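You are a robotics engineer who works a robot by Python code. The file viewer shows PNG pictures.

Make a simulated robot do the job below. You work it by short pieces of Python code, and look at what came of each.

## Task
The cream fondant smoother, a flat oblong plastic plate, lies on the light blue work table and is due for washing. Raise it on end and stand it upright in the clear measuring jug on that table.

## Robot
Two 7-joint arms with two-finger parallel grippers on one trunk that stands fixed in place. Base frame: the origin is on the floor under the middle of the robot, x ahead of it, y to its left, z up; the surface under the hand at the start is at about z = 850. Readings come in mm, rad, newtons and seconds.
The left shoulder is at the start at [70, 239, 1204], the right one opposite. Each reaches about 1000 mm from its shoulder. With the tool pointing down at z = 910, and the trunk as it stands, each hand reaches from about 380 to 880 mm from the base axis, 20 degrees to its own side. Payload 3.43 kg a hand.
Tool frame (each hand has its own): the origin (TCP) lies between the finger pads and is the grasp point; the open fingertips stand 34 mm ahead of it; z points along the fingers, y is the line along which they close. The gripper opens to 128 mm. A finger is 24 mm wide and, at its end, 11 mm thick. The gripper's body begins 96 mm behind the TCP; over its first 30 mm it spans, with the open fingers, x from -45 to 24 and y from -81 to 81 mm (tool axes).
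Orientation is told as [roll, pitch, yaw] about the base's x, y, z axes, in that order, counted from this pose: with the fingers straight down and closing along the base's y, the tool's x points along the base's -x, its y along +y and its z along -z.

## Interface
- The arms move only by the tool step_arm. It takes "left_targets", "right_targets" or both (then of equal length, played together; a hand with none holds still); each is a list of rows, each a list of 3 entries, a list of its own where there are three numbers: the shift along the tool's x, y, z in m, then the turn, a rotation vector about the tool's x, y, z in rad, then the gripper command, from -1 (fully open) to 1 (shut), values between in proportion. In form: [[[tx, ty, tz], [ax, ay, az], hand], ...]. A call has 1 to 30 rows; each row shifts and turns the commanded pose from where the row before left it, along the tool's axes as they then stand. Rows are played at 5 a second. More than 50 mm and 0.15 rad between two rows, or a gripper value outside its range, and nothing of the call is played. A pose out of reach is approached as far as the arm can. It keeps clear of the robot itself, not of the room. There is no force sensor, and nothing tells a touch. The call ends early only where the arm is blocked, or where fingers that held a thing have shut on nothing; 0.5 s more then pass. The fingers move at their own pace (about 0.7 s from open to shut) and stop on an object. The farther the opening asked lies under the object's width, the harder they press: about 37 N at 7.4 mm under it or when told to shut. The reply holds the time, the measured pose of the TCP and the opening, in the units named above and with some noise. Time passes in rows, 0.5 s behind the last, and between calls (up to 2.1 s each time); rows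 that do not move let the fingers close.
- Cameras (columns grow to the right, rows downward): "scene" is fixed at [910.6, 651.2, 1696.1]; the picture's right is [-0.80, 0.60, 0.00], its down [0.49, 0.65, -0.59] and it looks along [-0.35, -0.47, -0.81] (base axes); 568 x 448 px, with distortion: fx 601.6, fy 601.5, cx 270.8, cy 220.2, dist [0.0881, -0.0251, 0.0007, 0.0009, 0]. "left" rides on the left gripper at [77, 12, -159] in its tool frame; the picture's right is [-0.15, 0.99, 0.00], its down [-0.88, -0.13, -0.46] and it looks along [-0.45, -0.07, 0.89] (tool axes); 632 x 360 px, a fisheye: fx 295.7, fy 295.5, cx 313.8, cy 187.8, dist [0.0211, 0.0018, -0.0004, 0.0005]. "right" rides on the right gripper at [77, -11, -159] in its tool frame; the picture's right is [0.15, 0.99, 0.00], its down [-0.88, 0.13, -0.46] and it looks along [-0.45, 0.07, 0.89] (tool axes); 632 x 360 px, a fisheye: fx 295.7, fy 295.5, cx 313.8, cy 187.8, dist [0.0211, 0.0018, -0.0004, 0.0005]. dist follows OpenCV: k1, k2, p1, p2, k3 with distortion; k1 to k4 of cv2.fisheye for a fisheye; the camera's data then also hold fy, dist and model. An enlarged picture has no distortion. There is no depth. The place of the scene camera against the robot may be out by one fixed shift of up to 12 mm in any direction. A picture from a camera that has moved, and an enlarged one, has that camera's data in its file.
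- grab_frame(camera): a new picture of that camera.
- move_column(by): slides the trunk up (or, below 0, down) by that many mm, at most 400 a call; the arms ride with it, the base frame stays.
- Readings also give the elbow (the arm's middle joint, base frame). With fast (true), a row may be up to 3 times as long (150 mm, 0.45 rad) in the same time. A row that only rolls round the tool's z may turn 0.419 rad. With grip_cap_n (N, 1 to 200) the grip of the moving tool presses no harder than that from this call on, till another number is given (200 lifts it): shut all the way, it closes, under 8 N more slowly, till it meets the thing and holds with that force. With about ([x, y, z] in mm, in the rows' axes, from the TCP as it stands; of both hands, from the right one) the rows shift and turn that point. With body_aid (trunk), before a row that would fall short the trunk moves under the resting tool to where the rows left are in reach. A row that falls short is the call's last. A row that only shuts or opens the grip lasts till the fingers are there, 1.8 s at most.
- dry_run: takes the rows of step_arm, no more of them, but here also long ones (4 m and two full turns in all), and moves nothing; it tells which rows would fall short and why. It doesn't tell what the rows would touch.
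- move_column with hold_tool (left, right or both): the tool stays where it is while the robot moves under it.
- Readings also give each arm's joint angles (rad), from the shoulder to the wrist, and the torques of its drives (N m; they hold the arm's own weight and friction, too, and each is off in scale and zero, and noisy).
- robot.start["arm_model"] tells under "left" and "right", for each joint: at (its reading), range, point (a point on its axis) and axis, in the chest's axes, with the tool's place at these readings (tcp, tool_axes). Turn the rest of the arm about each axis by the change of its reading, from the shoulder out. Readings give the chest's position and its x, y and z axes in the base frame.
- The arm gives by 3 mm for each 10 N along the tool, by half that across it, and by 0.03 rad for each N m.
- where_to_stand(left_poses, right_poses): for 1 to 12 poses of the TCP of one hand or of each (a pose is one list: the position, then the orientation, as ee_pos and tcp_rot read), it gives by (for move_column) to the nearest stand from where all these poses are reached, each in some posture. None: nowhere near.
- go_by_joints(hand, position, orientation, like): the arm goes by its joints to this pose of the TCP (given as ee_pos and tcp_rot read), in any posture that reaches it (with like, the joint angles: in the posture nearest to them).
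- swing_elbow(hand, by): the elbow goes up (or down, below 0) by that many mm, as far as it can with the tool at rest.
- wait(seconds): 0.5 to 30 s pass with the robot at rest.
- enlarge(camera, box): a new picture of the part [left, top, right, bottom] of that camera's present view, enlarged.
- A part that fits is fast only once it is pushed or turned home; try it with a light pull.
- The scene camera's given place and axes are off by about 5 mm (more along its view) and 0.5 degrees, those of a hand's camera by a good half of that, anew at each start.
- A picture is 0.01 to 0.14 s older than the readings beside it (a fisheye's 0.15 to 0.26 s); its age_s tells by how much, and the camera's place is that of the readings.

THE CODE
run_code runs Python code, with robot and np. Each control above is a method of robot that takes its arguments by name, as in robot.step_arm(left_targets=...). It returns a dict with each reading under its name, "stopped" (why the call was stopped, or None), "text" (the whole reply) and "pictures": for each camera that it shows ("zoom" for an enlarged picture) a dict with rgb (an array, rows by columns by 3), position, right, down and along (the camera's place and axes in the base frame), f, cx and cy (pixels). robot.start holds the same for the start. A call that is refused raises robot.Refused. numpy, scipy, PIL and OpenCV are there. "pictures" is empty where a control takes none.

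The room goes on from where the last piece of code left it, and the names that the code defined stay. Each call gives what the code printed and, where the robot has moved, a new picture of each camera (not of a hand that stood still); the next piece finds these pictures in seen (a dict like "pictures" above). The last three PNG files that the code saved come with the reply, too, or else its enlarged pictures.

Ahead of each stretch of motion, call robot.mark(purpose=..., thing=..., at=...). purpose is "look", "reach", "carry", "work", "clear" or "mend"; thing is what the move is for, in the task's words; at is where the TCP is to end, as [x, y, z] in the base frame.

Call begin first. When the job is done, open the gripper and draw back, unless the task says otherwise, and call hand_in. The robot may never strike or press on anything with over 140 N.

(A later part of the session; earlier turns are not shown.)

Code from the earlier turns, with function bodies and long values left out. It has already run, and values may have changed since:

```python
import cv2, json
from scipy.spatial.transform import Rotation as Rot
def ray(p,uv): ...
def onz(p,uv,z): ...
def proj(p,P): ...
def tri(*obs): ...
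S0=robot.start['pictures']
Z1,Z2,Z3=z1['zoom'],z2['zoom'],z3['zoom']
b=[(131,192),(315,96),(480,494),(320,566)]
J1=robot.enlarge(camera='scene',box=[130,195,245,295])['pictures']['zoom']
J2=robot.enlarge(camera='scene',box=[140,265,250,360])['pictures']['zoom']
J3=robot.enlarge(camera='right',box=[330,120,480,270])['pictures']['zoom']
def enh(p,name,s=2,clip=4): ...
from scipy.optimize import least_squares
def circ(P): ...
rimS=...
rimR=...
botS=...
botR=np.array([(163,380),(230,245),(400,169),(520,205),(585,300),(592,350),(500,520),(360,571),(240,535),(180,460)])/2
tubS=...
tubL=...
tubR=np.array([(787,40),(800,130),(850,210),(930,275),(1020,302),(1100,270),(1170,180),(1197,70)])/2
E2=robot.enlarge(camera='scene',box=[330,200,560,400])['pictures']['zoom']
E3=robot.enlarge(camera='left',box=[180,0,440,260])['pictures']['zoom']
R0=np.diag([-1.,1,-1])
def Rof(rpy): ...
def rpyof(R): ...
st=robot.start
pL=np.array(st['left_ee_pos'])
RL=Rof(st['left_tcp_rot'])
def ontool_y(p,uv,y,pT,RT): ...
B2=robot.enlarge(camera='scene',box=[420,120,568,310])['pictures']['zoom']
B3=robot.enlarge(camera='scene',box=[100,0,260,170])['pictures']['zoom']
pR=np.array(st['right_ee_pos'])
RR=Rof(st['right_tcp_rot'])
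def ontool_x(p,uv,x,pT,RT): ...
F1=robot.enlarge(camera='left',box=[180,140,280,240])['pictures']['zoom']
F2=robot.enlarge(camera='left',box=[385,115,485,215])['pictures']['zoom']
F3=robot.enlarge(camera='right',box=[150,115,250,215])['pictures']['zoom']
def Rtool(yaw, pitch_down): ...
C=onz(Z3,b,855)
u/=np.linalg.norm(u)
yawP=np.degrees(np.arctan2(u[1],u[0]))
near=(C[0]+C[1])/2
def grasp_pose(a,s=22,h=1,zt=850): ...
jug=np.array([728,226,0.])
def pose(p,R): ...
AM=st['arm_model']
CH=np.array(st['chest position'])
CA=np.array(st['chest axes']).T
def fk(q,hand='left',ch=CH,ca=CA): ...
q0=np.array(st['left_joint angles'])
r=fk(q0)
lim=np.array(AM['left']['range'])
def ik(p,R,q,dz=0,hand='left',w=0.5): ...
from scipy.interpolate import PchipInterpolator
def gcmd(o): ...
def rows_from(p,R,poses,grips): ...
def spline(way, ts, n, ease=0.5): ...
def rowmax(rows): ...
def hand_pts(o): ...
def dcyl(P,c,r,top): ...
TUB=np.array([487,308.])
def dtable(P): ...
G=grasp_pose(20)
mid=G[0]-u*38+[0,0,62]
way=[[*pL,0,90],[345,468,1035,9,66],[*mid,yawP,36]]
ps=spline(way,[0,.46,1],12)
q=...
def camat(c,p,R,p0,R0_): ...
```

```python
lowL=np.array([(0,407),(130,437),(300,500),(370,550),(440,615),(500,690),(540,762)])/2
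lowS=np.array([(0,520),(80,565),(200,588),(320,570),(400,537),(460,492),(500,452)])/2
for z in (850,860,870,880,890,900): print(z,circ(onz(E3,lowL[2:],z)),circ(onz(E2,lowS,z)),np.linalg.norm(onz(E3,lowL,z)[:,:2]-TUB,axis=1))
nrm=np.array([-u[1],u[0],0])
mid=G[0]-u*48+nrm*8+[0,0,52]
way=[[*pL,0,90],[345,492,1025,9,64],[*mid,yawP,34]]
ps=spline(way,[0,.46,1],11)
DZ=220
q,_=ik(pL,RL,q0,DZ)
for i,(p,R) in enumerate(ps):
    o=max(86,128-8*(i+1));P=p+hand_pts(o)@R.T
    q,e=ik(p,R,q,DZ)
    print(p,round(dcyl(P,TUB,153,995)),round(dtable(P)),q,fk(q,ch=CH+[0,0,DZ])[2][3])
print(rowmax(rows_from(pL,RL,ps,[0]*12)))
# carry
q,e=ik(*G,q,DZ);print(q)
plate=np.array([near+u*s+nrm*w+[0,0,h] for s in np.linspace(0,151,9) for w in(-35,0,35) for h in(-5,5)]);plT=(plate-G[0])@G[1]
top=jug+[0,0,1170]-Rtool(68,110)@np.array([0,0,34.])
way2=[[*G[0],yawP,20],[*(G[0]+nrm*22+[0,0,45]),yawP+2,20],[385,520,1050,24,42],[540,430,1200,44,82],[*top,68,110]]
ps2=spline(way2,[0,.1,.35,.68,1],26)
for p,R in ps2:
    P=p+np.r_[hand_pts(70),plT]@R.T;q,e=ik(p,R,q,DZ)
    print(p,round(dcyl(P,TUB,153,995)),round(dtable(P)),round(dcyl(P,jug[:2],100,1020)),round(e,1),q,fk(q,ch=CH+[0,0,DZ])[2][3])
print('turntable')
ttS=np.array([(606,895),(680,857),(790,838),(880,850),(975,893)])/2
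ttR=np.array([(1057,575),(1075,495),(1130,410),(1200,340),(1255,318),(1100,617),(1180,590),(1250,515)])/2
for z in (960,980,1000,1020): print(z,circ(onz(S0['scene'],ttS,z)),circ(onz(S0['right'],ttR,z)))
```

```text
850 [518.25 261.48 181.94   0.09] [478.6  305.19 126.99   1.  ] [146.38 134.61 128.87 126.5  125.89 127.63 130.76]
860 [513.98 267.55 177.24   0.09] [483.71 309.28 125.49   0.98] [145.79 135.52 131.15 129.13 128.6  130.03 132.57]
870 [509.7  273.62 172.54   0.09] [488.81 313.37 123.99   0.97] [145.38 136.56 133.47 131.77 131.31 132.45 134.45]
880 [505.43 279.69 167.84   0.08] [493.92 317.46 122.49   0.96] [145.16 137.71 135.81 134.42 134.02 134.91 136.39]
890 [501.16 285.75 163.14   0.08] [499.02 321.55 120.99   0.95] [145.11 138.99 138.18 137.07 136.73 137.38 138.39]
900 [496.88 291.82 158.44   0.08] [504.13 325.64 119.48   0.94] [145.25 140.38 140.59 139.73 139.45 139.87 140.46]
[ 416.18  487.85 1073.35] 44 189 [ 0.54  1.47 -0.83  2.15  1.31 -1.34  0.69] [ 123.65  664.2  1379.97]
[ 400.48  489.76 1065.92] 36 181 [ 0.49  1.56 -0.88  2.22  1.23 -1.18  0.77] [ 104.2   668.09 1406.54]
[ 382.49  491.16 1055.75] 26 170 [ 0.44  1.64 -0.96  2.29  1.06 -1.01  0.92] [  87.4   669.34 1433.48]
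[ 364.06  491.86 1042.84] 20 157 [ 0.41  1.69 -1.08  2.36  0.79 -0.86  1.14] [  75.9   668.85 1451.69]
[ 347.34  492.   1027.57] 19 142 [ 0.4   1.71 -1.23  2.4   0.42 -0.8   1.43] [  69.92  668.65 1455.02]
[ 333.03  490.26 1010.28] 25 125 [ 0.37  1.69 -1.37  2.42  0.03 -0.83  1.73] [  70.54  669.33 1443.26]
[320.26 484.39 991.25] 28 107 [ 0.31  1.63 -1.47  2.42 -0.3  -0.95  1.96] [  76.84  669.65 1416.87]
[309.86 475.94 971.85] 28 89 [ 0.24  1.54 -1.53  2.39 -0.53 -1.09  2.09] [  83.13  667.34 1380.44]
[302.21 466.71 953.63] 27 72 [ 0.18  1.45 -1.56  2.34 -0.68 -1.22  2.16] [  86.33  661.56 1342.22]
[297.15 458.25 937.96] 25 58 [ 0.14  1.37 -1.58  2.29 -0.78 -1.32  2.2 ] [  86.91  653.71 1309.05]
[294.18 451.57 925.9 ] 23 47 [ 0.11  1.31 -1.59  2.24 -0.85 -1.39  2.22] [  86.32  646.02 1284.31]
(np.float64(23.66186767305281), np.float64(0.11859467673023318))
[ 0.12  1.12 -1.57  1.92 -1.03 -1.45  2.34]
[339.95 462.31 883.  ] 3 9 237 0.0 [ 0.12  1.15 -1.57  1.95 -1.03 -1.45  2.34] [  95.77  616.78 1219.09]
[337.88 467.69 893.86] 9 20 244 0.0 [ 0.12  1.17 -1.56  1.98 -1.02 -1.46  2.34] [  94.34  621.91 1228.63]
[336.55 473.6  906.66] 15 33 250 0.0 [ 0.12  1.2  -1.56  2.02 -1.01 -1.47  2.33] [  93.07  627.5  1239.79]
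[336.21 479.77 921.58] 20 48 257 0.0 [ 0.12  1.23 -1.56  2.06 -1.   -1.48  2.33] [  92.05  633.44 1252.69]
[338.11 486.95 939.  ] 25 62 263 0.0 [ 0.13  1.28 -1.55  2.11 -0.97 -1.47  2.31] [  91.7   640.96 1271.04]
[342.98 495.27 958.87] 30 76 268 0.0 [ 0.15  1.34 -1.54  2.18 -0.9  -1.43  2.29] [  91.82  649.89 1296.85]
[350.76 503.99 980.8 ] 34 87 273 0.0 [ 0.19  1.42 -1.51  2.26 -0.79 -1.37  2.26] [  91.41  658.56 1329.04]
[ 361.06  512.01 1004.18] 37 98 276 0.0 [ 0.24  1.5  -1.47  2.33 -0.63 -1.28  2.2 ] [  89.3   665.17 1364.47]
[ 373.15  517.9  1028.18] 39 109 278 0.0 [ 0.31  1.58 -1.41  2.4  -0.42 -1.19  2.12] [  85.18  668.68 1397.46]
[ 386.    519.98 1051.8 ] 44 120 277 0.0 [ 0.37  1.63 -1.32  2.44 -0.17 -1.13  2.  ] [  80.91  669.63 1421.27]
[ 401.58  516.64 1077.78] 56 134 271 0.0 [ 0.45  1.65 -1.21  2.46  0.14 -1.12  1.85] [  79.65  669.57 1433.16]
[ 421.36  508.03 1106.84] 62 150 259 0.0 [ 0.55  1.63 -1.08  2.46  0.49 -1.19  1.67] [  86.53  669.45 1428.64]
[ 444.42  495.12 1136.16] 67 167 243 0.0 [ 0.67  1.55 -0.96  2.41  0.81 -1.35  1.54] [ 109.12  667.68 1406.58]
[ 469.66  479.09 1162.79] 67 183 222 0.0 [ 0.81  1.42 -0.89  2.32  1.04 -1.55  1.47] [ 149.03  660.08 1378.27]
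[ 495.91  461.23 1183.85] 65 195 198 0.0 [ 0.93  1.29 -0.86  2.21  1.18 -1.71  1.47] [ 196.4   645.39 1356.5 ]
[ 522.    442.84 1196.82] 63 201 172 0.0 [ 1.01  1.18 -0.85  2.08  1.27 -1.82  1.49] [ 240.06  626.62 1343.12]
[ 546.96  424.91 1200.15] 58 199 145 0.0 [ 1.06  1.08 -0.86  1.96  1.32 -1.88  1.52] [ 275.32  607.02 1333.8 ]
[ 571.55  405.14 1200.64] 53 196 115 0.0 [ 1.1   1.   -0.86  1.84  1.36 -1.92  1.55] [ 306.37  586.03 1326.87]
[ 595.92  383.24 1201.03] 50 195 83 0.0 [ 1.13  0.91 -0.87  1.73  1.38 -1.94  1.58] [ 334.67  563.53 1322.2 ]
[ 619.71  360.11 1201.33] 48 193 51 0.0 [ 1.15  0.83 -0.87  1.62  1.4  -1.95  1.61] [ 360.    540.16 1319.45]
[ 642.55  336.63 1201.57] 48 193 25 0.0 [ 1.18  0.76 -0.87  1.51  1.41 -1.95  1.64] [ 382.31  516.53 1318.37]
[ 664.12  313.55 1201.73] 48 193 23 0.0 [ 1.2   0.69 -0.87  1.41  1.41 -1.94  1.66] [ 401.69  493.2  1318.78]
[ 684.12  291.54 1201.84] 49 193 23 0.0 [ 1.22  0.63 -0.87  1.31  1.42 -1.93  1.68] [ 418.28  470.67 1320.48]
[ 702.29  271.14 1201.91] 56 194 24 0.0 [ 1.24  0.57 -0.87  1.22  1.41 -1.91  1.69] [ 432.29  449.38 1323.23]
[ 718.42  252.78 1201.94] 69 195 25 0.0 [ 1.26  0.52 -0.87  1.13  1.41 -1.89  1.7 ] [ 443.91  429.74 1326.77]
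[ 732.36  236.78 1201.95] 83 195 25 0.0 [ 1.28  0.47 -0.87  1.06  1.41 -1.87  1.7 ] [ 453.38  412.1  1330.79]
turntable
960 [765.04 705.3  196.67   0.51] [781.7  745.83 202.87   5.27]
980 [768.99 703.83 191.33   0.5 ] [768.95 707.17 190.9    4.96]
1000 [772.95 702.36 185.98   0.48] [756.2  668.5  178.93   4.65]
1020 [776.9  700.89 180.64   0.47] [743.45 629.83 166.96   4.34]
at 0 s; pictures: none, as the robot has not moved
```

```python
robot.mark(purpose='reach',thing='cream fondant smoother',at=[float(x) for x in G[0]])
r=robot.move_column(by=DZ,hold_tool='both');print(r['text'])
def cur(r,h='left'): return np.array(r[h+'_ee_pos']),Rof(r[h+'_tcp_rot'])
cL=cur(r);cR=cur(r,'right')
gl=[gcmd(max(86,128-7*(i+1))) for i in range(len(ps))]
rowsL=rows_from(*cL,ps,gl)
psR=spline([[*cR[0],0,90],[675,-50,1190,0,90]],[0,1],len(ps))
rowsR=rows_from(*cR,psR,[-1]*len(ps))
print(robot.dry_run(left_targets=rowsL,right_targets=rowsR)['text'])
allp=ps+[G]+ps2[1::2]+[(top-[0,0,95],Rtool(68,110)),(top-[0,0,190],Rtool(68,112))]
print(robot.dry_run(left_targets=rows_from(*cL,allp,[0]*len(allp)))['text'])
```

```text
t: 3.7
left_ee_pos: [427.9, 485.6, 1078.5]
left_tcp_rot: [0.0, 0.002, 0.0]
left_opening: 128.1
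left_joint angles: [0.569, 1.41, -0.78, 2.105, 1.349, -1.466, 0.646]
left_joint torques: [8.23, 14.46, 5.83, 2.85, 0.16, -0.17, 0.11]
left_elbow: [140.2, 660.8, 1359.8]
right_ee_pos: [643.3, 102.1, 1140.1]
right_tcp_rot: [-0.002, 0.002, -0.002]
right_opening: 127.9
right_joint angles: [1.332, -0.019, -1.299, 1.241, 1.248, -1.745, 1.199]
right_joint torques: [28.33, -3.24, 9.56, 1.43, -0.29, -0.15, -0.13]
right_elbow: [486.4, -201.6, 1330.9]
trunk travel left (down, up): [-904.0, 36.0]
chest position: [4.7, 3.2, 1422.6]
chest axes: [[1.0, 0.0, -0.0036], [0.0, 1.0, -0.0023], [0.0036, 0.0023, 1.0]]
every row is in reach
every row is in reach
at 4 s; pictures: scene
```

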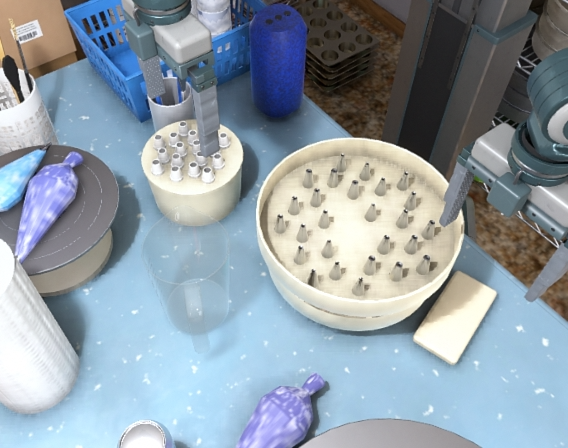

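```python
robot.mark(purpose='reach',thing='cream fondant smoother',at=[float(x) for x in G[0]])
r=robot.step_arm(left_targets=rowsL,right_targets=rowsR);print(r['text'],r['stopped'])
cmdL=ps[-1];print(cmdL[0],rpyof(cmdL[1]).round(3).tolist())
r1=r
M1=robot.enlarge(camera='left',box=[200,90,440,330])['pictures']['zoom']
enh(M1,'m1.png',clip=1.5);
```

```text
t: 7.2
left_ee_pos: [294.3, 450.4, 926.4]
left_tcp_rot: [-0.007, -0.974, 0.295]
left_opening: 85.8
left_joint angles: [0.14, 1.316, -1.623, 2.257, -0.846, -1.4, 2.22]
left_joint torques: [1.23, 15.22, 0.74, 8.36, -0.38, -0.67, -0.01]
left_elbow: [85.8, 646.3, 1284.8]
right_ee_pos: [672.9, -50.8, 1190.8]
right_tcp_rot: [-0.002, 0.002, -0.001]
right_opening: 127.9
right_joint angles: [1.41, 0.284, -1.285, 1.414, 1.375, -1.78, 1.086]
right_joint torques: [28.79, -0.33, 10.01, 0.95, -0.24, -0.15, -0.09]
right_elbow: [487.6, -329.7, 1366.8]
left joints allow a turn about the tool's z of: [5.411, -0.873]
right joints allow a turn about the tool's z of: [1.92, -4.014]
trunk travel left (down, up): [-904.0, 36.0]
chest position: [5.2, 2.2, 1424.6]
chest axes: [[1.0, 0.0, -0.0031], [0.0, 1.0, -0.0015], [0.0031, 0.0015, 1.0]] None
[294.18 451.57 925.9 ] [0.0, -0.977, 0.29]
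at 7 s; pictures: scene, right, left, m1.png
```

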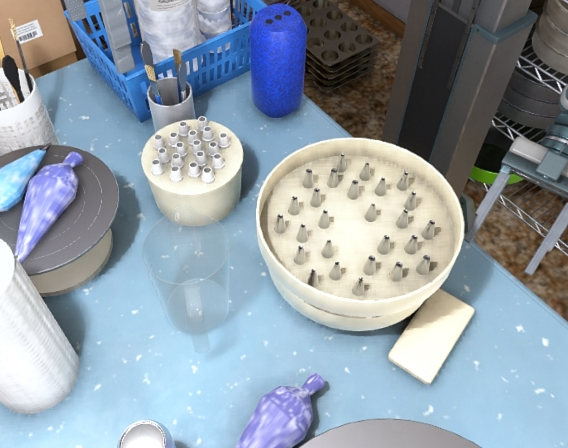

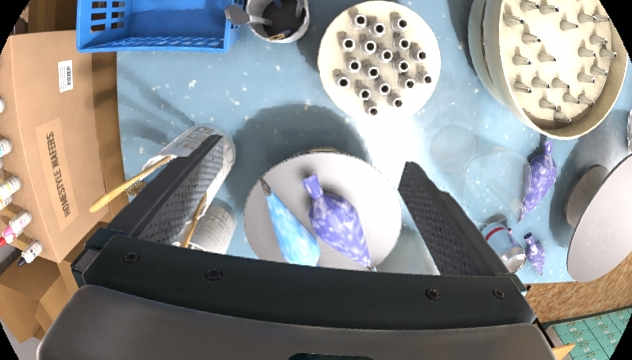

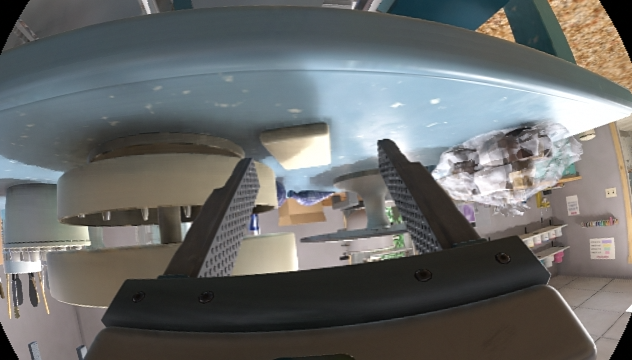

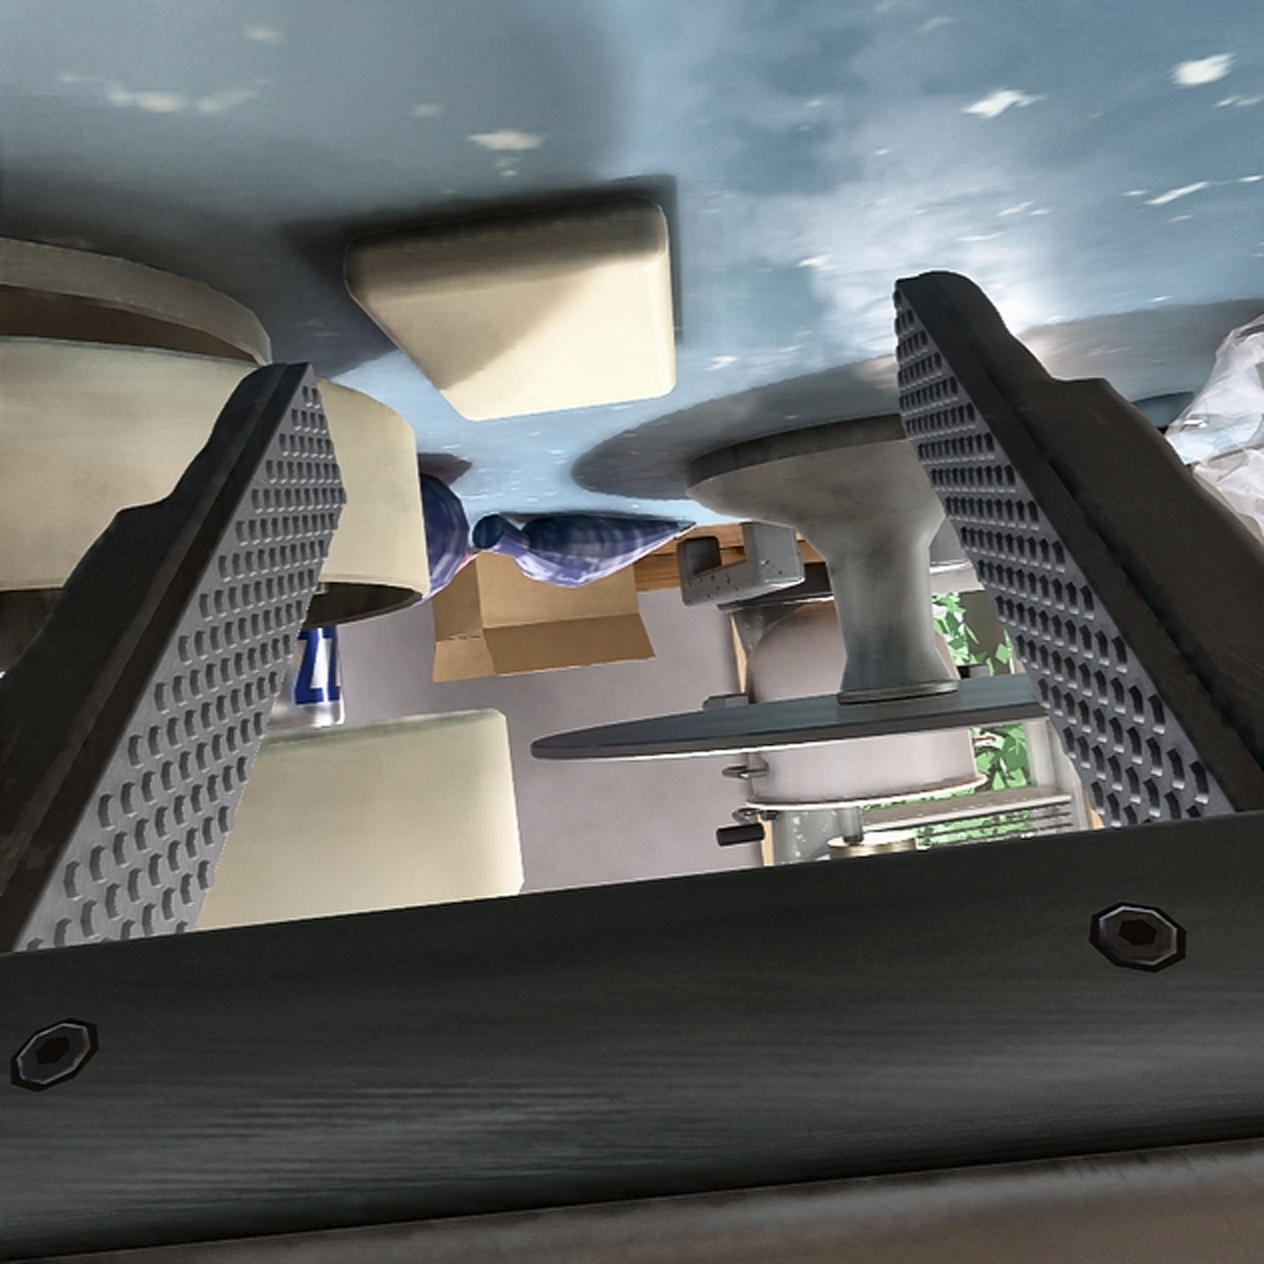

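```python
S1=dict(seen)
N1=robot.enlarge(camera='scene',box=[330,200,560,400])['pictures']['zoom']
N2=robot.enlarge(camera='scene',box=[370,285,500,388])['pictures']['zoom']
M2=robot.enlarge(camera='left',box=[235,90,355,210])['pictures']['zoom']
enh(N1,'n1.png',clip=1.5);enh(N2,'n2.png',clip=1.5);enh(M2,'m2.png',clip=2);
```

```text
at 7 s; pictures: n1.png, n2.png, m2.png
```

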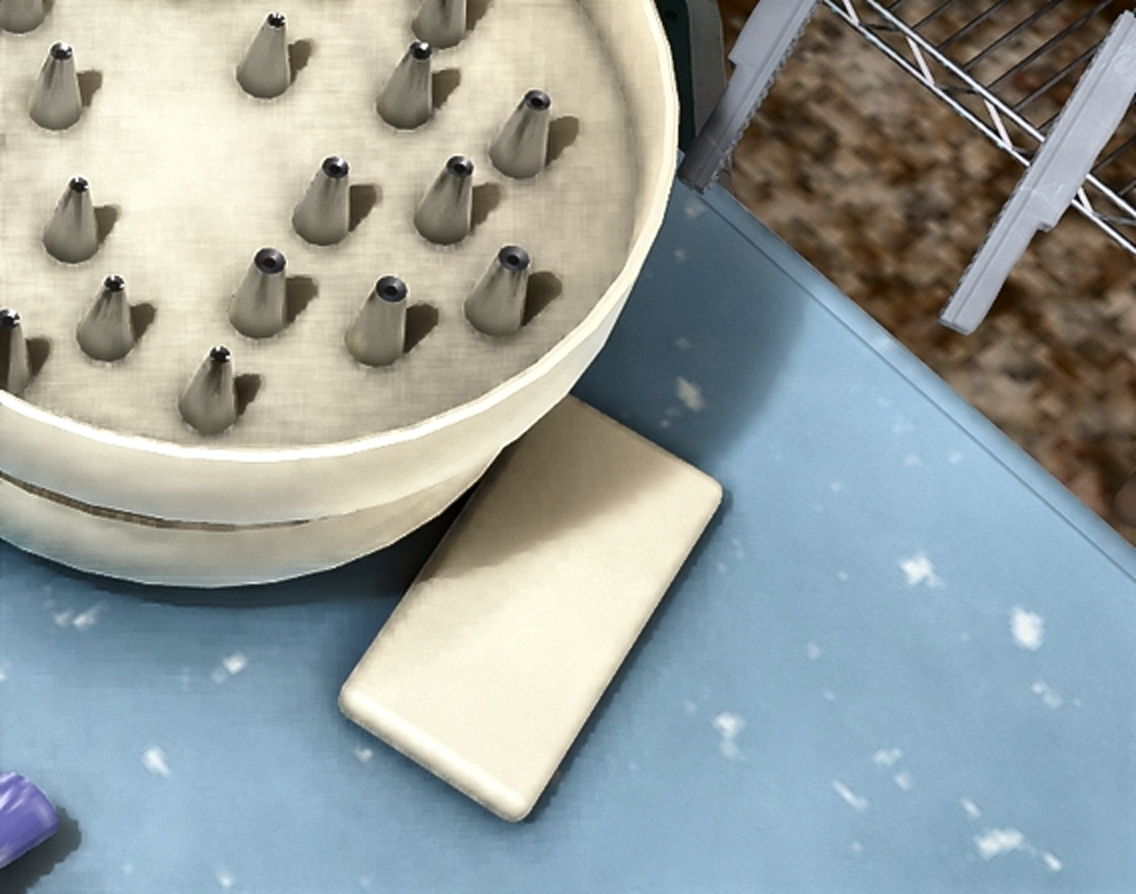

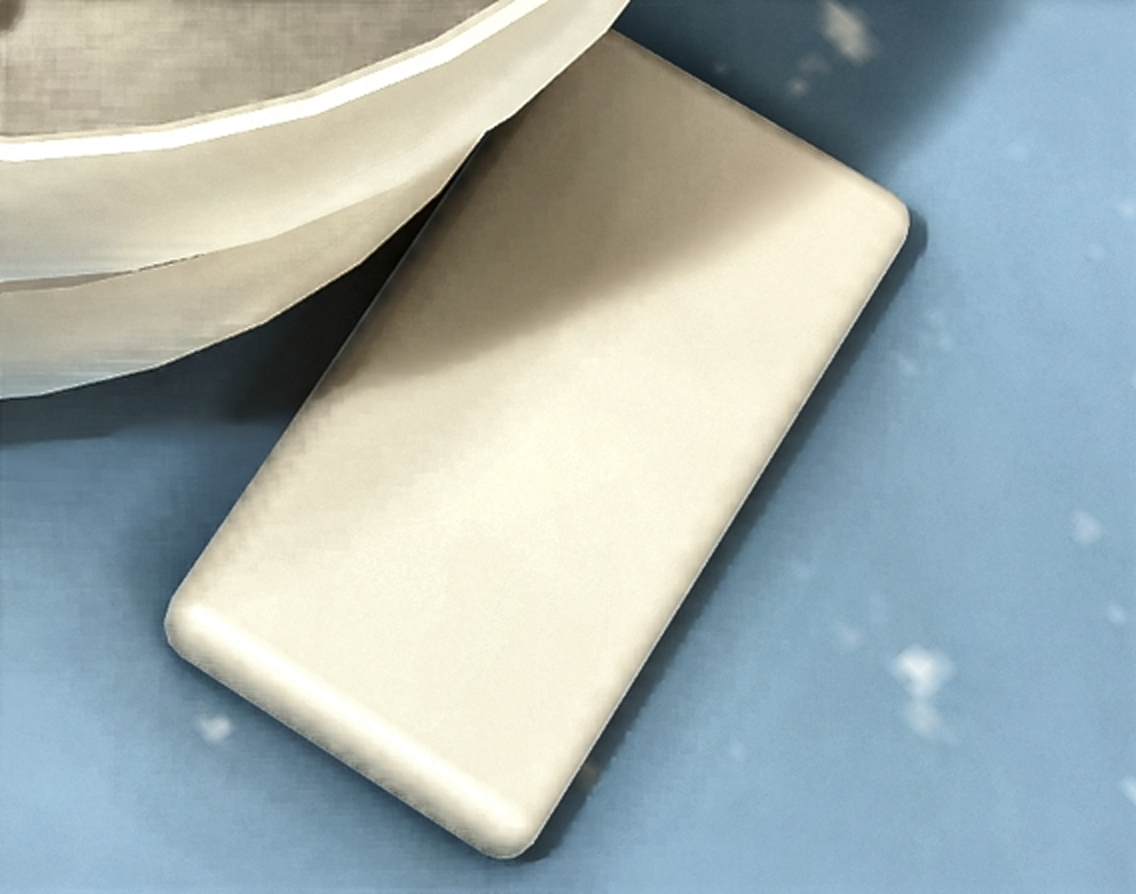

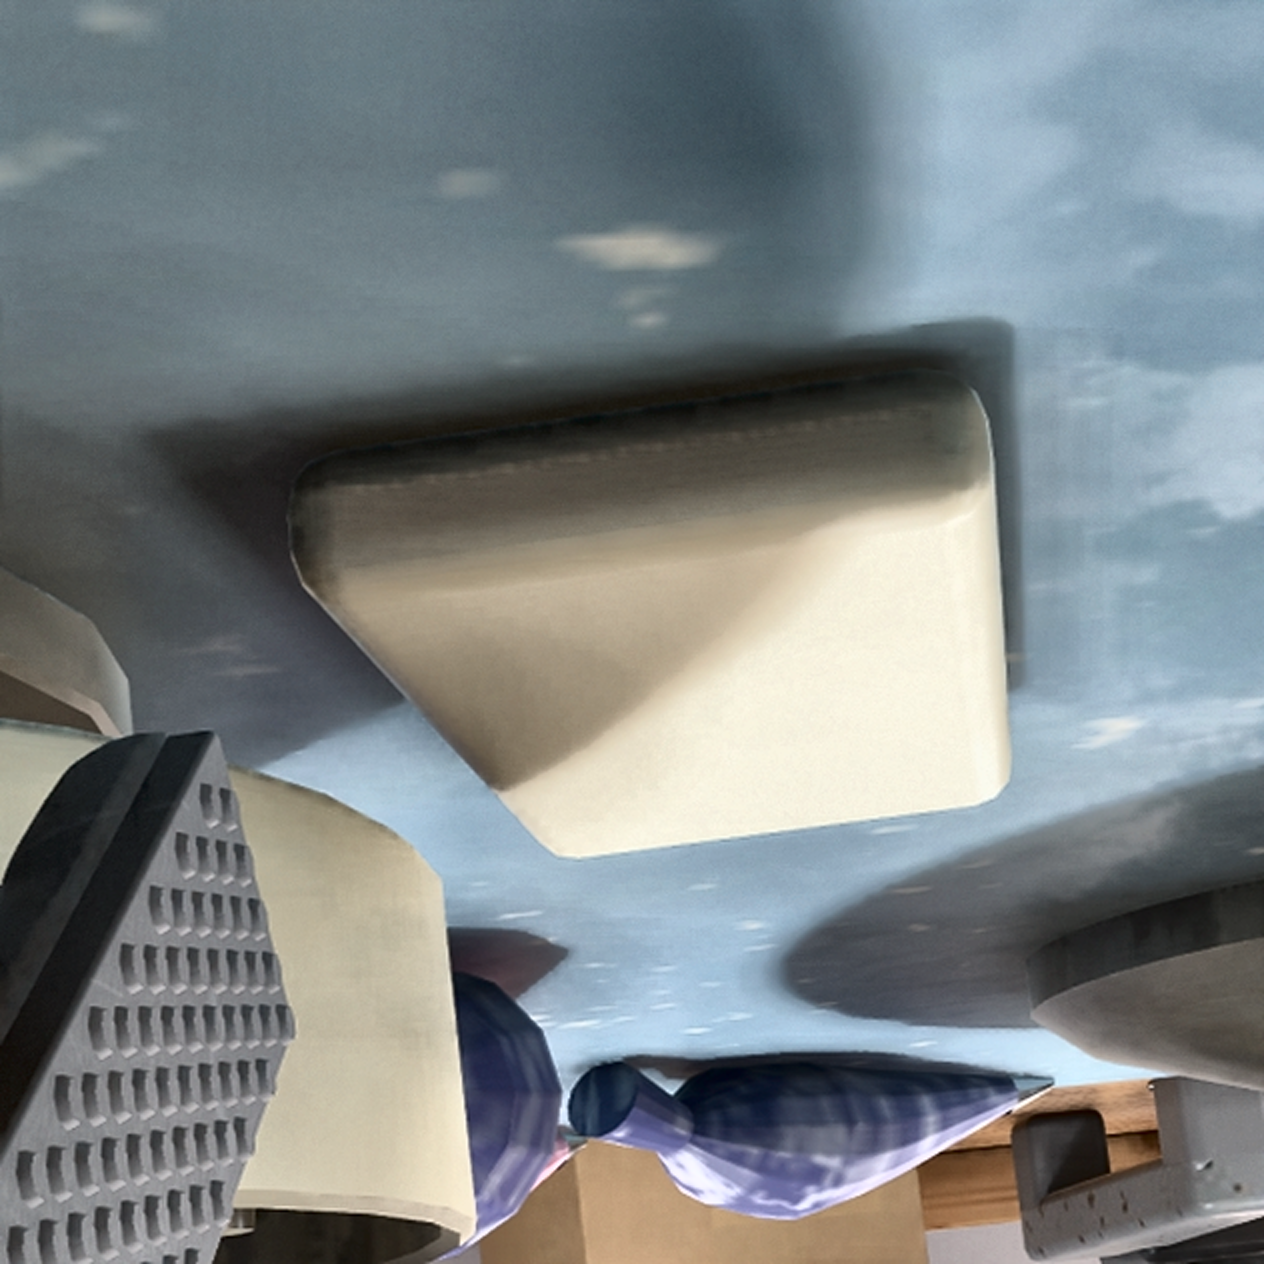

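```python
T0L=(pL,RL);T0R=(pR,RR);T1L=cur(r1);T1R=cur(r1,'right')
def fix(p,x,T=None):
    d=dict(p);M=np.eye(3) if T is None else T[1]
    Q=Rot.from_rotvec(M@x[3:6]).as_matrix();d['position']=p['position']+M@x[:3]
    for k in('right','down','along'):d[k]=Q@p[k]
    return d
views={'E2':(E2,0,None),'N1':(N1,0,None),'N2':(N2,0,None),'B2':(B2,0,None),'B3':(B3,0,None),'J1':(J1,0,None),'J2':(J2,0,None),
 'F1':(F1,1,T0L),'F2':(F2,1,T0L),'E3':(E3,1,T0L),'M1':(M1,1,T1L),'M2':(M2,1,T1L),'F3':(F3,2,T0R),'J3':(J3,2,T0R),
 'S0s':(S0['scene'],0,None),'S0l':(S0['left'],1,T0L),'S0r':(S0['right'],2,T0R),'S1l':(S1['left'],1,T1L)}
tipobs=[('F1',(607,302),T0L,1,-1,128.1),('F1',(712,645),T0L,-1,-1,128.1),('F2',(248,361),T0L,1,1,128.1),('F2',(247,688),T0L,-1,1,128.1),
('M1',(309,362),T1L,1,-1,85.8),('M1',(346,500),T1L,-1,-1,85.8),('M1',(896,281),T1L,1,1,85.8),('M1',(900,415),T1L,-1,1,85.8),
('F3',(963,342),T0R,1,-1,128),('F3',(963,685),T0R,-1,-1,128),('J3',(575,371),T0R,1,1,128),('J3',(507,585),T0R,-1,1,128),
('B2',(565,502),T0L,-1,-1,128),('B2',(930,827),T0L,-1,1,128),('B3',(417,515),T0R,-1,-1,128),('B3',(487,486),T0R,1,-1,128),('N1',(703,194),T1L,0,-1,85.8),('N1',(939,320),T1L,0,1,85.8)]
specks=[{'E2':(917,571),'E3':(838,312),'M1':(997,102)},{'E2':(1026,628),'E3':(962,243),'M1':(1203,69)},{'E2':(728,724),'E3':(857,637),'M1':(815,262)},
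{'E2':(548,769),'E3':(798,812)},{'E2':(1000,843),'E3':(1106,472),'M1':(1178,192)},{'E2':(849,793),'E3':(980,578),'M1':(975,237)},{'N1':(689,393),'M2':(640,248)},{'N1':(682,344),'M2':(468,182)},
{'E2':(154,762),'E3':(624,1077)},{'E2':(1052,862),'E3':(1155,436),'M1':(1250,179)},{'E2':(969,807),'E3':(1064,472),'M1':(1134,194)},
{'J2':(1044,250),'J3':(575,50)},{'J2':(1078,459),'J3':(713,160)},{'J2':(897,343),'J3':(533,192)}]
def V(n,x): p,i,T=views[n];return fix(p,x[6*i:6*i+6],T)
def res(x):
    vs={n:V(n,x) for n in views};o=[]
    def e(n,uv,P,s):
        d=P-vs[n]['position'];return (proj(vs[n],P)[0]-np.array(uv)/2)*(d@vs[n]['along'])/vs[n]['f']/s
    zt,hw,zz,dy=x[18:22]
    for n,uv,T,sx,sy,op in tipobs:o+=list(e(n,uv,T[0]+T[1]@[sx*hw,sy*(op/2+dy),zz],.25 if views[n][1] else .7))
    for i,s in enumerate(specks):
        for n,uv in s.items():o+=list(e(n,uv,np.r_[x[22+2*i:24+2*i],zt],.6))
    return np.r_[o,x[:3]/8,x[3:6]/.007,x[6:9]/2.5,x[9:12]/.004,x[12:15]/2.5,x[15:18]/.004,(zt-850)/4,(hw-11.5)/.5,(zz-33.5)/.7,(dy-.4)/.4]
def ba():
    x0=np.r_[np.zeros(18),850,11.5,33.5,.4,np.concatenate([onz(views[list(s)[0]][0],np.array(list(s.values())[0])/2,850)[0,:2] for s in specks])]
    s=least_squares(res,x0,x_scale='jac');x=s.x
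    for i in range(3):print(x[6*i:6*i+3],np.degrees(x[6*i+3:6*i+6]))
    print(x[18:22],'sd',np.sqrt(np.diag(np.linalg.inv(s.jac.T@s.jac)))[18]);print(s.fun.round(1));return x
X=ba()
zt=X[18]
print('plate',onz(V('N2',X),np.array([(918,207),(518,872),(156,630),(620,35),(480,135)])/2,zt+6))
for z in (985,990,995,1000): print(z,circ(onz(V('S0s',X),tubS,z)),circ(onz(V('S0l',X),tubL,z)),circ(onz(V('S0r',X),tubR,z)))
for z in (865,870,875,880): print(z,circ(onz(V('E3',X),lowL,z)),circ(onz(V('E2',X),lowS,z)))
for z in (1010,1015,1020): print(z,circ(onz(V('J1',X),rimS,z)),circ(onz(V('J3',X),rimR,z)))
for z in (845,850,855): print(z,circ(onz(V('J2',X),botS,z)),circ(onz(V('J3',X),botR,z)))
```

```text
[-1.58  7.43  1.48] [-0.19  0.28  0.01]
[ 3.44 -1.03  0.81] [-0.05 -0.18  0.14]
[ 1.36 -1.45  1.27] [-0.13  0.12  0.12]
[849.84  11.57  33.35   0.71] sd 0.2996689953846287
[ 0.5 -0.7  0.3 -3.4  0.7 -1.7  0.9 -2.2 -0.1  1.7 -0.8  0.6 -1.8 -0.5  0.3  5.5  0.   1.  -0.2 -1.3 -0.2  0.3  0.2 -0.   0.1  0.7  0.4 -0.7 -0.8  1.3  0.8
 -1.   0.4 -0.5 -0.5 -0.3  0.3 -0.5 -0.2  0.5  0.4  0.3  0.2  0.1 -0.3  0.1  0.1  0.1 -0.2  0.3 -0.2 -0.2  0.1 -0.2  0.2 -0.2 -0.   0.3 -0.4 -0.1  0.3 -0.2
  0.2  0.2 -0.7  0.6 -1.3 -0.   1.5 -0.   0.1 -0.1 -0.   0.3  0.1 -0.3  0.2  0.7  0.4  0.2 -0.4  0.3 -0.4  0.2 -0.2  0.1  0.4 -0.5  0.2  0.4 -0.6  0.3  0.2
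 -0.7 -0.  -0.2  0.1  0.1  0.1 -0.2  0.   0.2 -0.3  0.2  0.1 -0.3 -0.2  0.9  0.2 -0.5  0.7  0.   1.4 -0.4  0.3 -0.2 -0.8  0.6  0.5 -0.6  0.5 -0.6  0.5  0.5
 -0.   0.1 -0.2  0.8]
plate [[382.2  489.5  855.84]
 [529.66 533.86 855.84]
 [548.14 466.49 855.84]
 [399.08 432.42 855.84]
 [434.75 431.75 855.84]]
985 [480.15 303.76 151.47   1.83] [491.31 299.42 156.74   0.95] [479.97 313.88 155.35   2.03]
990 [483.16 306.25 150.4    1.82] [488.48 303.32 153.62   0.94] [481.32 310.28 152.87   1.99]
995 [486.16 308.74 149.34   1.8 ] [485.66 307.22 150.5    0.92] [482.67 306.69 150.38   1.96]
1000 [489.17 311.23 148.28   1.79] [482.83 311.12 147.38   0.9 ] [484.02 303.1  147.9    1.93]
865 [507.63 273.65 170.75   0.84] [478.59 314.24 125.32   1.  ]
870 [505.5  276.63 168.45   0.82] [481.17 316.3  124.57   1.  ]
875 [503.37 279.62 166.15   0.81] [483.76 318.37 123.82   0.99]
880 [501.23 282.6  163.85   0.8 ] [486.34 320.44 123.07   0.98]
1010 [722.94 218.44  60.72   0.21] [730.31 228.05  61.89   0.26]
1015 [724.3  221.64  60.28   0.21] [727.42 225.64  60.81   0.25]
1020 [725.65 224.84  59.84   0.21] [724.54 223.23  59.74   0.25]
845 [723.04 219.54  48.39   0.31] [728.32 226.75  48.18   0.38]
850 [724.13 222.12  48.11   0.31] [726.51 225.23  47.65   0.38]
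855 [725.22 224.69  47.82   0.31] [724.7  223.71  47.12   0.37]
at 7 s; pictures: none, as the robot has not moved
```

```python
from scipy.optimize import minimize_scalar
def raybox(o,d,c,R,half,rad):
    o2=(o-c)@R;d2=d@R;t0=-o2@d2
    def f(t):
        q=np.abs(o2+t*d2)-(half-rad);return np.linalg.norm(np.maximum(q,0))+min(q.max(),0)-rad
    return minimize_scalar(f,bounds=(t0-120,t0+120),method='bounded',options={'xatol':1e-4}).fun
silN2=np.array([(640,48),(760,119),(880,187),(910,220),(880,283),(720,540),(560,805),(510,859),(460,842),(330,758),(200,673),(165,625),(190,572),(330,366),(440,200)])/2
silM2=np.array([(290,520),(300,580),(400,690),(500,795),(575,858),(780,829),(970,802),(1010,770),(1002,600),(992,450),(960,376),(880,372),(620,408),(380,446),(305,466)])/2
def fitplate(obs,x0,free):
    x0=np.array(x0,float)
    rs=[(p['position'],d) for p,uv in obs for d in ray(p,uv)]
    def f(y):
        x=x0.copy();x[free]=y
        R=Rot.from_euler('z',x[2],degrees=True).as_matrix()
        return [raybox(o,d,np.array([x[0],x[1],x[7]+x[5]/2]),R,x[3:6]/2,x[6]) for o,d in rs]
    s=least_squares(f,x0[free],diff_step=1e-4);x=x0.copy();x[free]=s.x;print(x,'rms',np.std(s.fun).round(2));return x
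PX=fitplate([(V('N2',X),silN2),(V('M2',X),silM2)],[465,478,16.6,150,70,12,4,zt],[0,1,2,3,4,5,6,7])
TUB=np.array([484.7,307.5])
def tang(p,uv):
    d=ray(p,np.array(uv)/2)[0];o=p['position'];t=(TUB-o[:2])@d[:2]/(d[:2]@d[:2]);P=o+t*d;return round(np.linalg.norm(P[:2]-TUB),1),round(P[2],1)
print([tang(V('M2',X),w) for w in [(130,700),(443,878),(475,1230)]],[tang(V('M1',X),w) for w in [(503,715),(523,880)]])
print([tang(V('S1l',X),np.array(w)*2) for w in [(58,180),(58,218),(47,260),(50,293)]])
```

```text
[467.6  479.03  16.25 150.61  69.98  15.7    6.28 849.53] rms 0.21
[(np.float64(101.7), np.float64(853.0)), (np.float64(136.6), np.float64(880.8)), (np.float64(135.9), np.float64(922.9))] [(np.float64(150.8), np.float64(956.0)), (np.float64(151.1), np.float64(996.2))]
[(np.float64(132.5), np.float64(878.9)), (np.float64(132.6), np.float64(918.9)), (np.float64(147.9), np.float64(961.2)), (np.float64(149.0), np.float64(994.2))]
at 7 s; pictures: none, as the robot has not moved
```

```python
def setplate(PX):
    global yawP,u,nrm,near
    yawP=PX[2];u=np.array([np.cos(np.radians(yawP)),np.sin(np.radians(yawP)),0]);nrm=np.array([-u[1],u[0],0]);near=np.array([PX[0],PX[1],zt])-u*PX[3]/2
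setplate(PX)
TIP=np.array([12,0,34.])
def tiers(P):
    o=[]
    for r_,z0,z1 in((103,850,880),(137,879,923),(152,955,997)):
        dr=np.linalg.norm(P[:,:2]-TUB,axis=1)-r_;dz=np.maximum(P[:,2]-z1,z0-P[:,2])
        o.append(np.where((dr>0)&(dz>0),np.hypot(dr,dz),np.maximum(dr,dz)).min())
    return np.round(o)
R20=Rtool(yawP,20)
over=near+u*19+nrm*3+[0,0,15.5+4]-R20@TIP
way=[[*cmdL[0],16.6,34],[*(over-u*40+nrm*3+[0,0,12]),yawP,23],[*over,yawP,20]]
ps=spline(way,[0,.55,1],7)
ops=[70,54,38,24,24,24,24]
for (p,R),o in zip(ps,ops):
    P=p+hand_pts(o+20 if o>24 else o)@R.T;print(p,tiers(P),round(dtable(P)))
rows=rows_from(*cmdL,ps,[gcmd(o) for o in [60,36,24,24,24,24,24]]);print(rowmax(rows))
ok=min(tiers(p+hand_pts(o)@R.T).min() for (p,R),o in zip(ps,ops))>7
if ok:
    robot.mark(purpose='reach',thing='cream fondant smoother',at=[float(x) for x in over])
    r=robot.step_arm(left_targets=rows);print(r['text'],r['stopped']);cmdL=ps[-1];print(cmdL[0],rpyof(cmdL[1]).round(3).tolist())
    r2=r;T2L=cur(r)
    M3=robot.enlarge(camera='left',box=[245,95,385,235])['pictures']['zoom']
    N3=robot.enlarge(camera='scene',box=[370,250,520,388])['pictures']['zoom']
    enh(M3,'m3.png',clip=2);enh(N3,'n3.png',clip=1.5)
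```

```text
[303.73 450.9  921.55] [71. 28. 38.] 44
[317.44 450.32 915.58] [64. 23. 37.] 39
[333.7  450.06 909.01] [57. 18. 37.] 34
[350.48 450.14 902.95] [61. 23. 34.] 29
[365.74 452.37 897.97] [53. 17. 21.] 25
[377.87 455.71 894.39] [50. 14. 11.] 21
[385.97 458.35 892.24] [48. 13.  5.] 19
(np.float64(17.841355106767452), np.float64(0.05847530676440941))
at 7 s; pictures: none, as the robot has not moved
```

```python
_hp=hand_pts
def hand_pts(o):
    P=_hp(o);P[(P[:,0]==-45)&(np.abs(P[:,1])>30),0]=-25;return P
cl=np.array([tiers(p+hand_pts(o)@R.T) for (p,R),o in zip(ps,ops)]);print(cl.min(0))
if cl.min()>7:
    robot.mark(purpose='reach',thing='cream fondant smoother',at=[float(x) for x in over])
    r=robot.step_arm(left_targets=rows);print(r['text'],r['stopped']);cmdL=ps[-1];print(cmdL[0],rpyof(cmdL[1]).round(3).tolist())
    r2=r;T2L=cur(r)
    M3=robot.enlarge(camera='left',box=[245,95,385,235])['pictures']['zoom']
    N3=robot.enlarge(camera='scene',box=[370,250,520,388])['pictures']['zoom']
    enh(M3,'m3.png',clip=2);enh(N3,'n3.png',clip=1.5)
```

```text
[48. 13. 12.]
t: 9.0
left_ee_pos: [385.0, 456.6, 892.7]
left_tcp_rot: [-0.011, -1.218, 0.292]
left_opening: 23.8
left_joint angles: [0.211, 1.15, -1.56, 1.967, -0.962, -1.395, 2.288]
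left_joint torques: [4.12, 14.09, 1.79, 7.28, -0.4, -0.64, 0.06]
left_elbow: [114.7, 615.6, 1223.4]
right_ee_pos: [672.9, -51.3, 1190.9]
right_tcp_rot: [-0.002, 0.002, -0.001]
right_opening: 127.9
right_joint angles: [1.408, 0.286, -1.285, 1.415, 1.375, -1.78, 1.086]
right_joint torques: [28.63, -0.55, 9.87, 1.02, -0.27, -0.07, -0.09]
right_elbow: [487.6, -329.7, 1366.8]
left joints allow a turn about the tool's z of: [5.585, -0.698]
trunk travel left (down, up): [-904.0, 36.0]
chest position: [5.6, 2.5, 1424.5]
chest axes: [[1.0, 0.0, -0.0034], [0.0, 1.0, -0.0015], [0.0034, 0.0015, 1.0]] None
[385.97 458.35 892.24] [0.0, -1.222, 0.284]
at 9 s; pictures: scene, left, m3.png, n3.png
```

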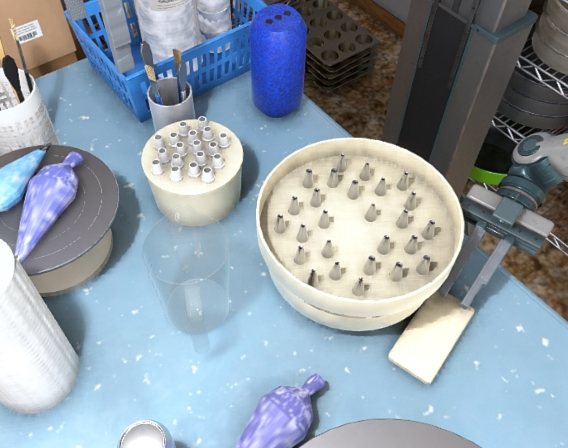

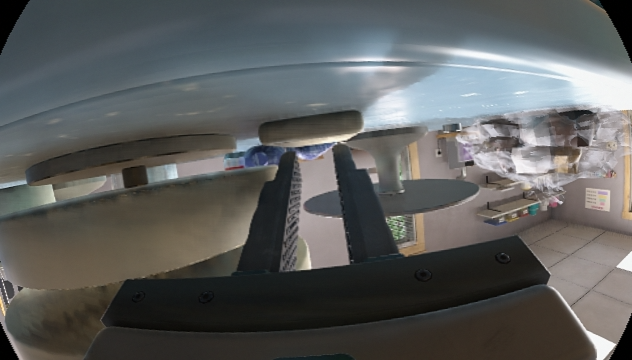

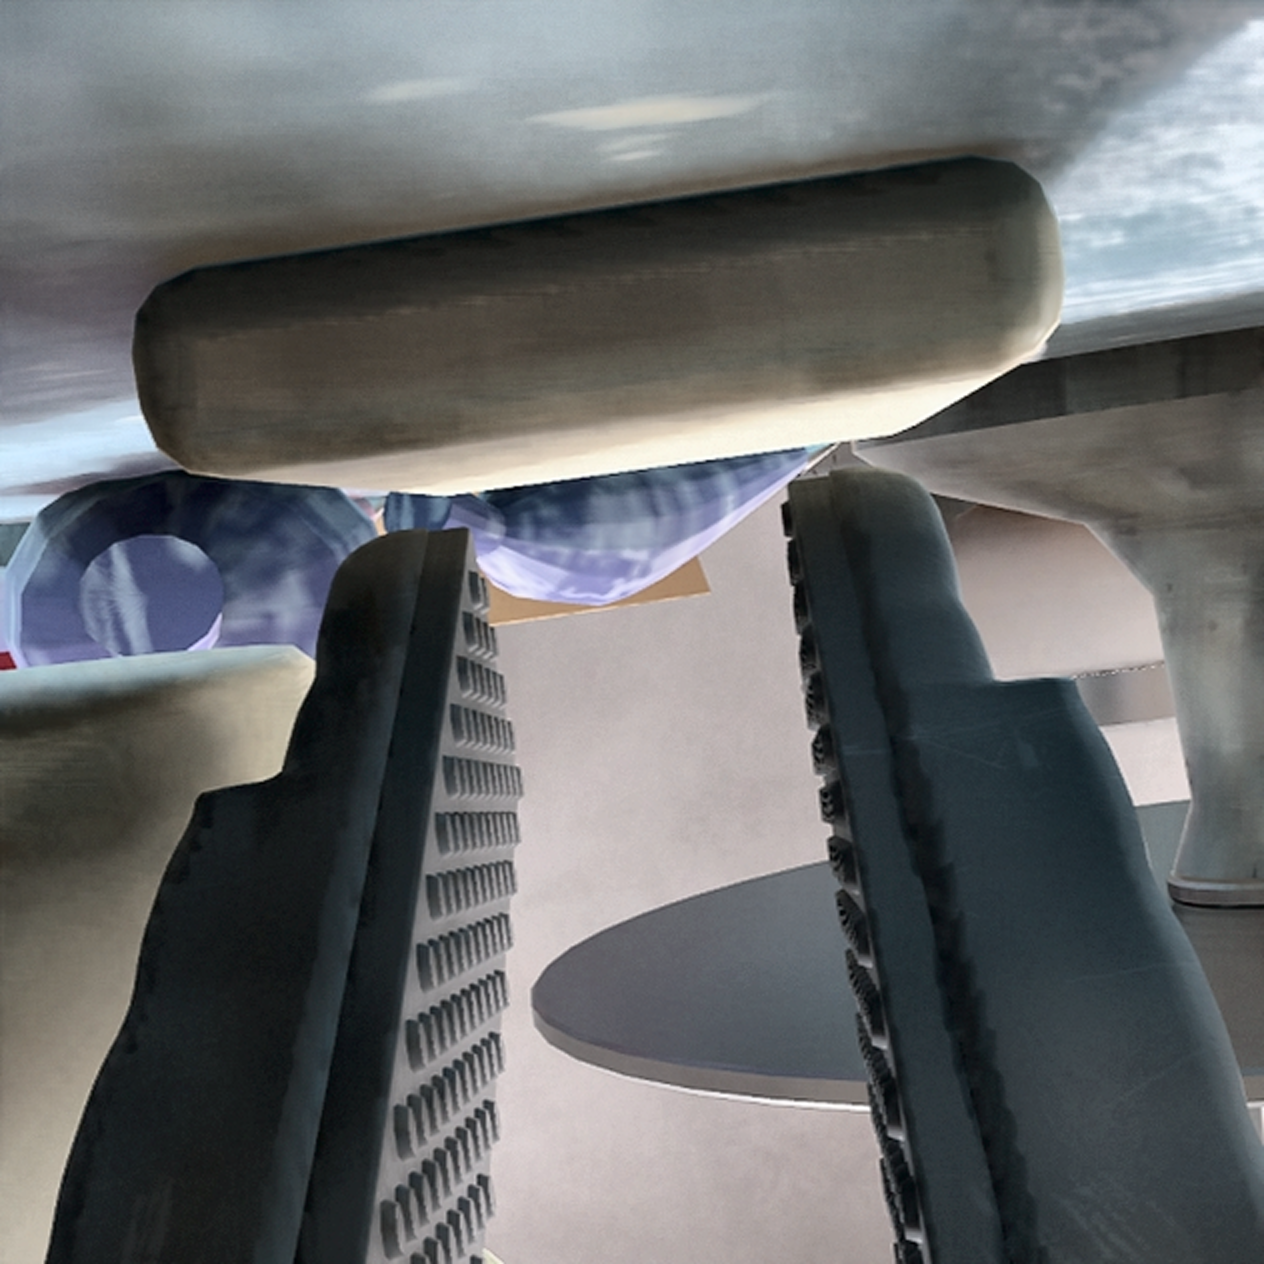

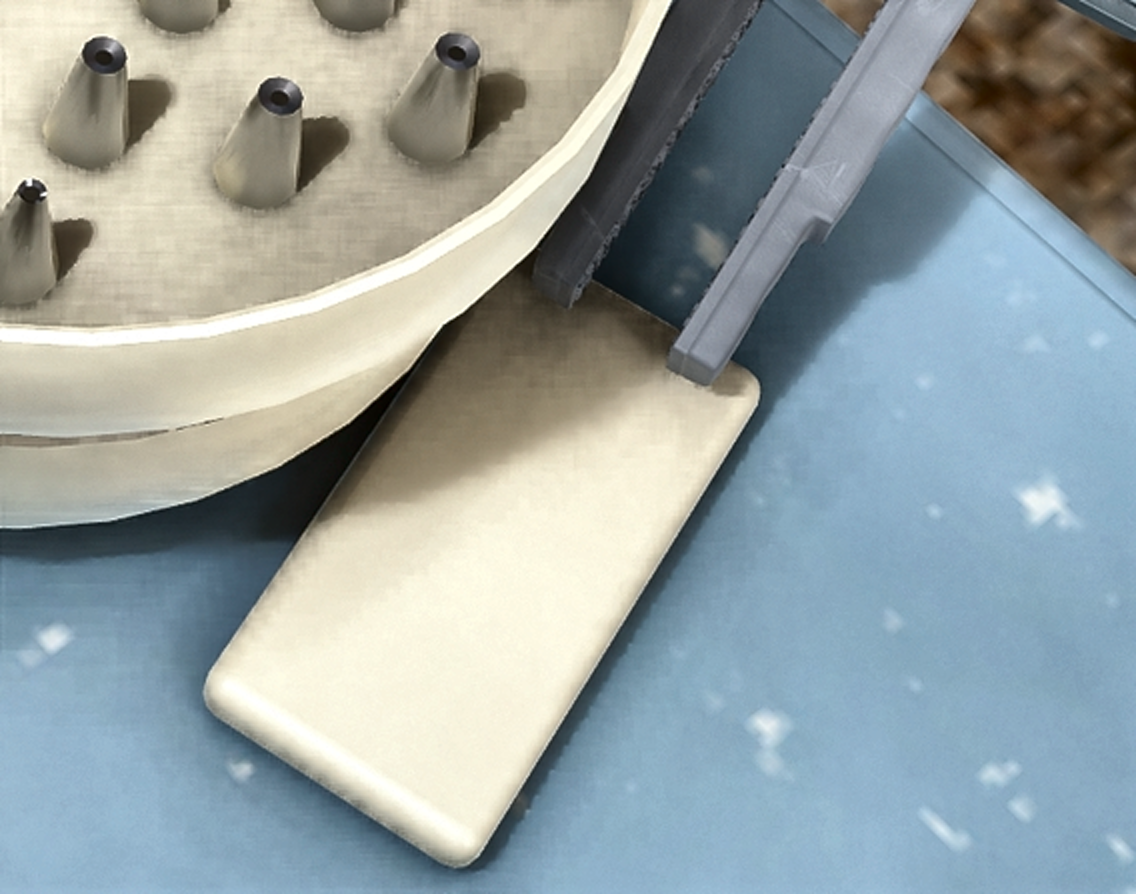

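```python
views['M3']=(M3,1,T2L);views['N3']=(N3,0,None)
tipobs=[t for t in tipobs if not(t[0] in('F1','F2','M1','F3','J3') and t[3]==-1)]+[t for t in tipobs if t[0] in('F2','F3','J3') and t[3]==-1]
tipobs+=[('M3',(469,528),T2L,1,-1,23.8),('M3',(789,480),T2L,1,1,23.8),('N3',(570,308),T2L,1,-1,23.8),('N3',(667,367),T2L,1,1,23.8)]
specks[6]['M3']=(645,112);specks[7]['M3']=(420,91)
X=ba();zt=X[18]
silM3=np.array([(133,355),(160,285),(200,267),(400,238),(600,209),(800,180),(975,156),(1040,185),(1062,280),(1045,343),(960,398),(890,435),(700,461),(450,495),(300,484),(190,471),(150,435)])/2
PX=fitplate([(V('N2',X),silN2),(V('M3',X),silM3)],PX,[0,1,2,3,4,5,6,7])
for sy,uv in((-1,(469,528)),(1,(789,480))):
    P=T2L[0]+T2L[1]@[11.6,sy*12.5,33.4];p=V('M3',X);d=ray(p,np.array(uv)/2)[0];print(P,p['position']+d*((P-p['position'])@d))
```

```text
[-1.92  6.93  2.86] [-0.12  0.23  0.02]
[ 4.19 -1.16  0.42] [-0.06 -0.23 -0.02]
[ 1.63 -1.24  0.61] [-0.07  0.11  0.14]
[849.35  11.61  33.19   0.88] sd 0.27260212489665253
[ 0.1  0.3  0.7  0.6 -0.6  3.  -1.6  1.5 -0.   1.  -0.1  0.3 -0.2  0.6  0.2 -0.4 -0.7  1.   1.  -1.4 -0.  -1.  -0.5 -0.6  0.6  0.2 -0.2 -1.3  0.2  0.   0.8
 -3.9 -0.1 -2.7  0.1  0.8  0.1  0.3  0.2 -0.7 -0.   0.6  0.6  0.3  0.1 -0.2 -0.2  0.2  0.4  0.2 -0.2  0.3 -0.2 -0.1  0.2 -0.4  0.3  0.  -0.2  0.2 -0.4 -0.3
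  0.2  0.1  0.4  0.3 -0.6  0.5 -1.3  0.1  1.6 -0.1  0.3  0.1  0.6 -0.1 -0.9  0.4  0.4 -0.1  0.9  0.3 -1.1  0.4  0.3  0.7 -0.7 -0.1 -0.3  0.1 -0.3  0.3  0.6
 -0.4  0.2  0.2 -0.7  0.5  0.4 -0.7  0.  -0.1  0.1  0.1  0.2 -0.1 -0.1  0.2 -0.3  0.2  0.1 -0.3 -0.2  0.9  0.4 -0.3  0.6  0.1  1.7 -0.5  0.2 -0.3 -1.  -0.1
  0.7 -0.5  0.2 -0.3  0.5  0.6 -0.2  0.2 -0.4  1.2]
[467.6  479.65  16.07 150.68  70.16  16.25   6.66 849.28] rms 0.19
[414.76 452.11 870.32] [414.88 451.47 871.33]
[407.81 476.12 870.23] [407.75 476.35 870.97]
at 9 s; pictures: none, as the robot has not moved
```

```python
setplate(PX)
p0=cmdL[0];R=cmdL[1];dv=-28*u+25*nrm
ps=[(p0+u*1.5+[0,0,-4.5],R),(p0+u*2+[0,0,-7.2],R)]+[(p0+u*2+[0,0,-7.3]+dv*s,R) for s in(.06,.22,.45,.7,.9,1)]
robot.mark(purpose='work',thing='cream fondant smoother',at=[float(x) for x in ps[-1][0]])
r=robot.step_arm(left_targets=rows_from(*cmdL,ps,[gcmd(24)]*len(ps)));cmdL=ps[-1]
def show(r): print({k:r[k] for k in r if k.startswith('left') or k in('t','stopped')},'\ncmd',cmdL[0],rpyof(cmdL[1]).round(3).tolist())
show(r);T3L=cur(r)
M4=robot.enlarge(camera='left',box=[245,95,385,235])['pictures']['zoom']
N4=robot.enlarge(camera='scene',box=[370,250,520,388])['pictures']['zoom']
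enh(M4,'m4.png',clip=2);enh(N4,'n4.png',clip=1.5);
```

```text
{'stopped': None, 't': 11.0, 'left_ee_pos': [354.4, 473.6, 887.0], 'left_tcp_rot': [-0.013, -1.218, 0.294], 'left_opening': 23.8, 'left_joint angles': [0.148, 1.173, -1.571, 1.941, -1.023, -1.412, 2.361], 'left_joint torques': [2.37, 14.76, 1.16, 6.97, -0.37, -0.81, 0.01], 'left_elbow': [98.4, 621.9, 1233.5], "left joints allow a turn about the tool's z of": [5.585, -0.698]} 
cmd [354.07 475.18 884.94] [0.0, -1.222, 0.284]
at 11 s; pictures: scene, left, m4.png, n4.png
```

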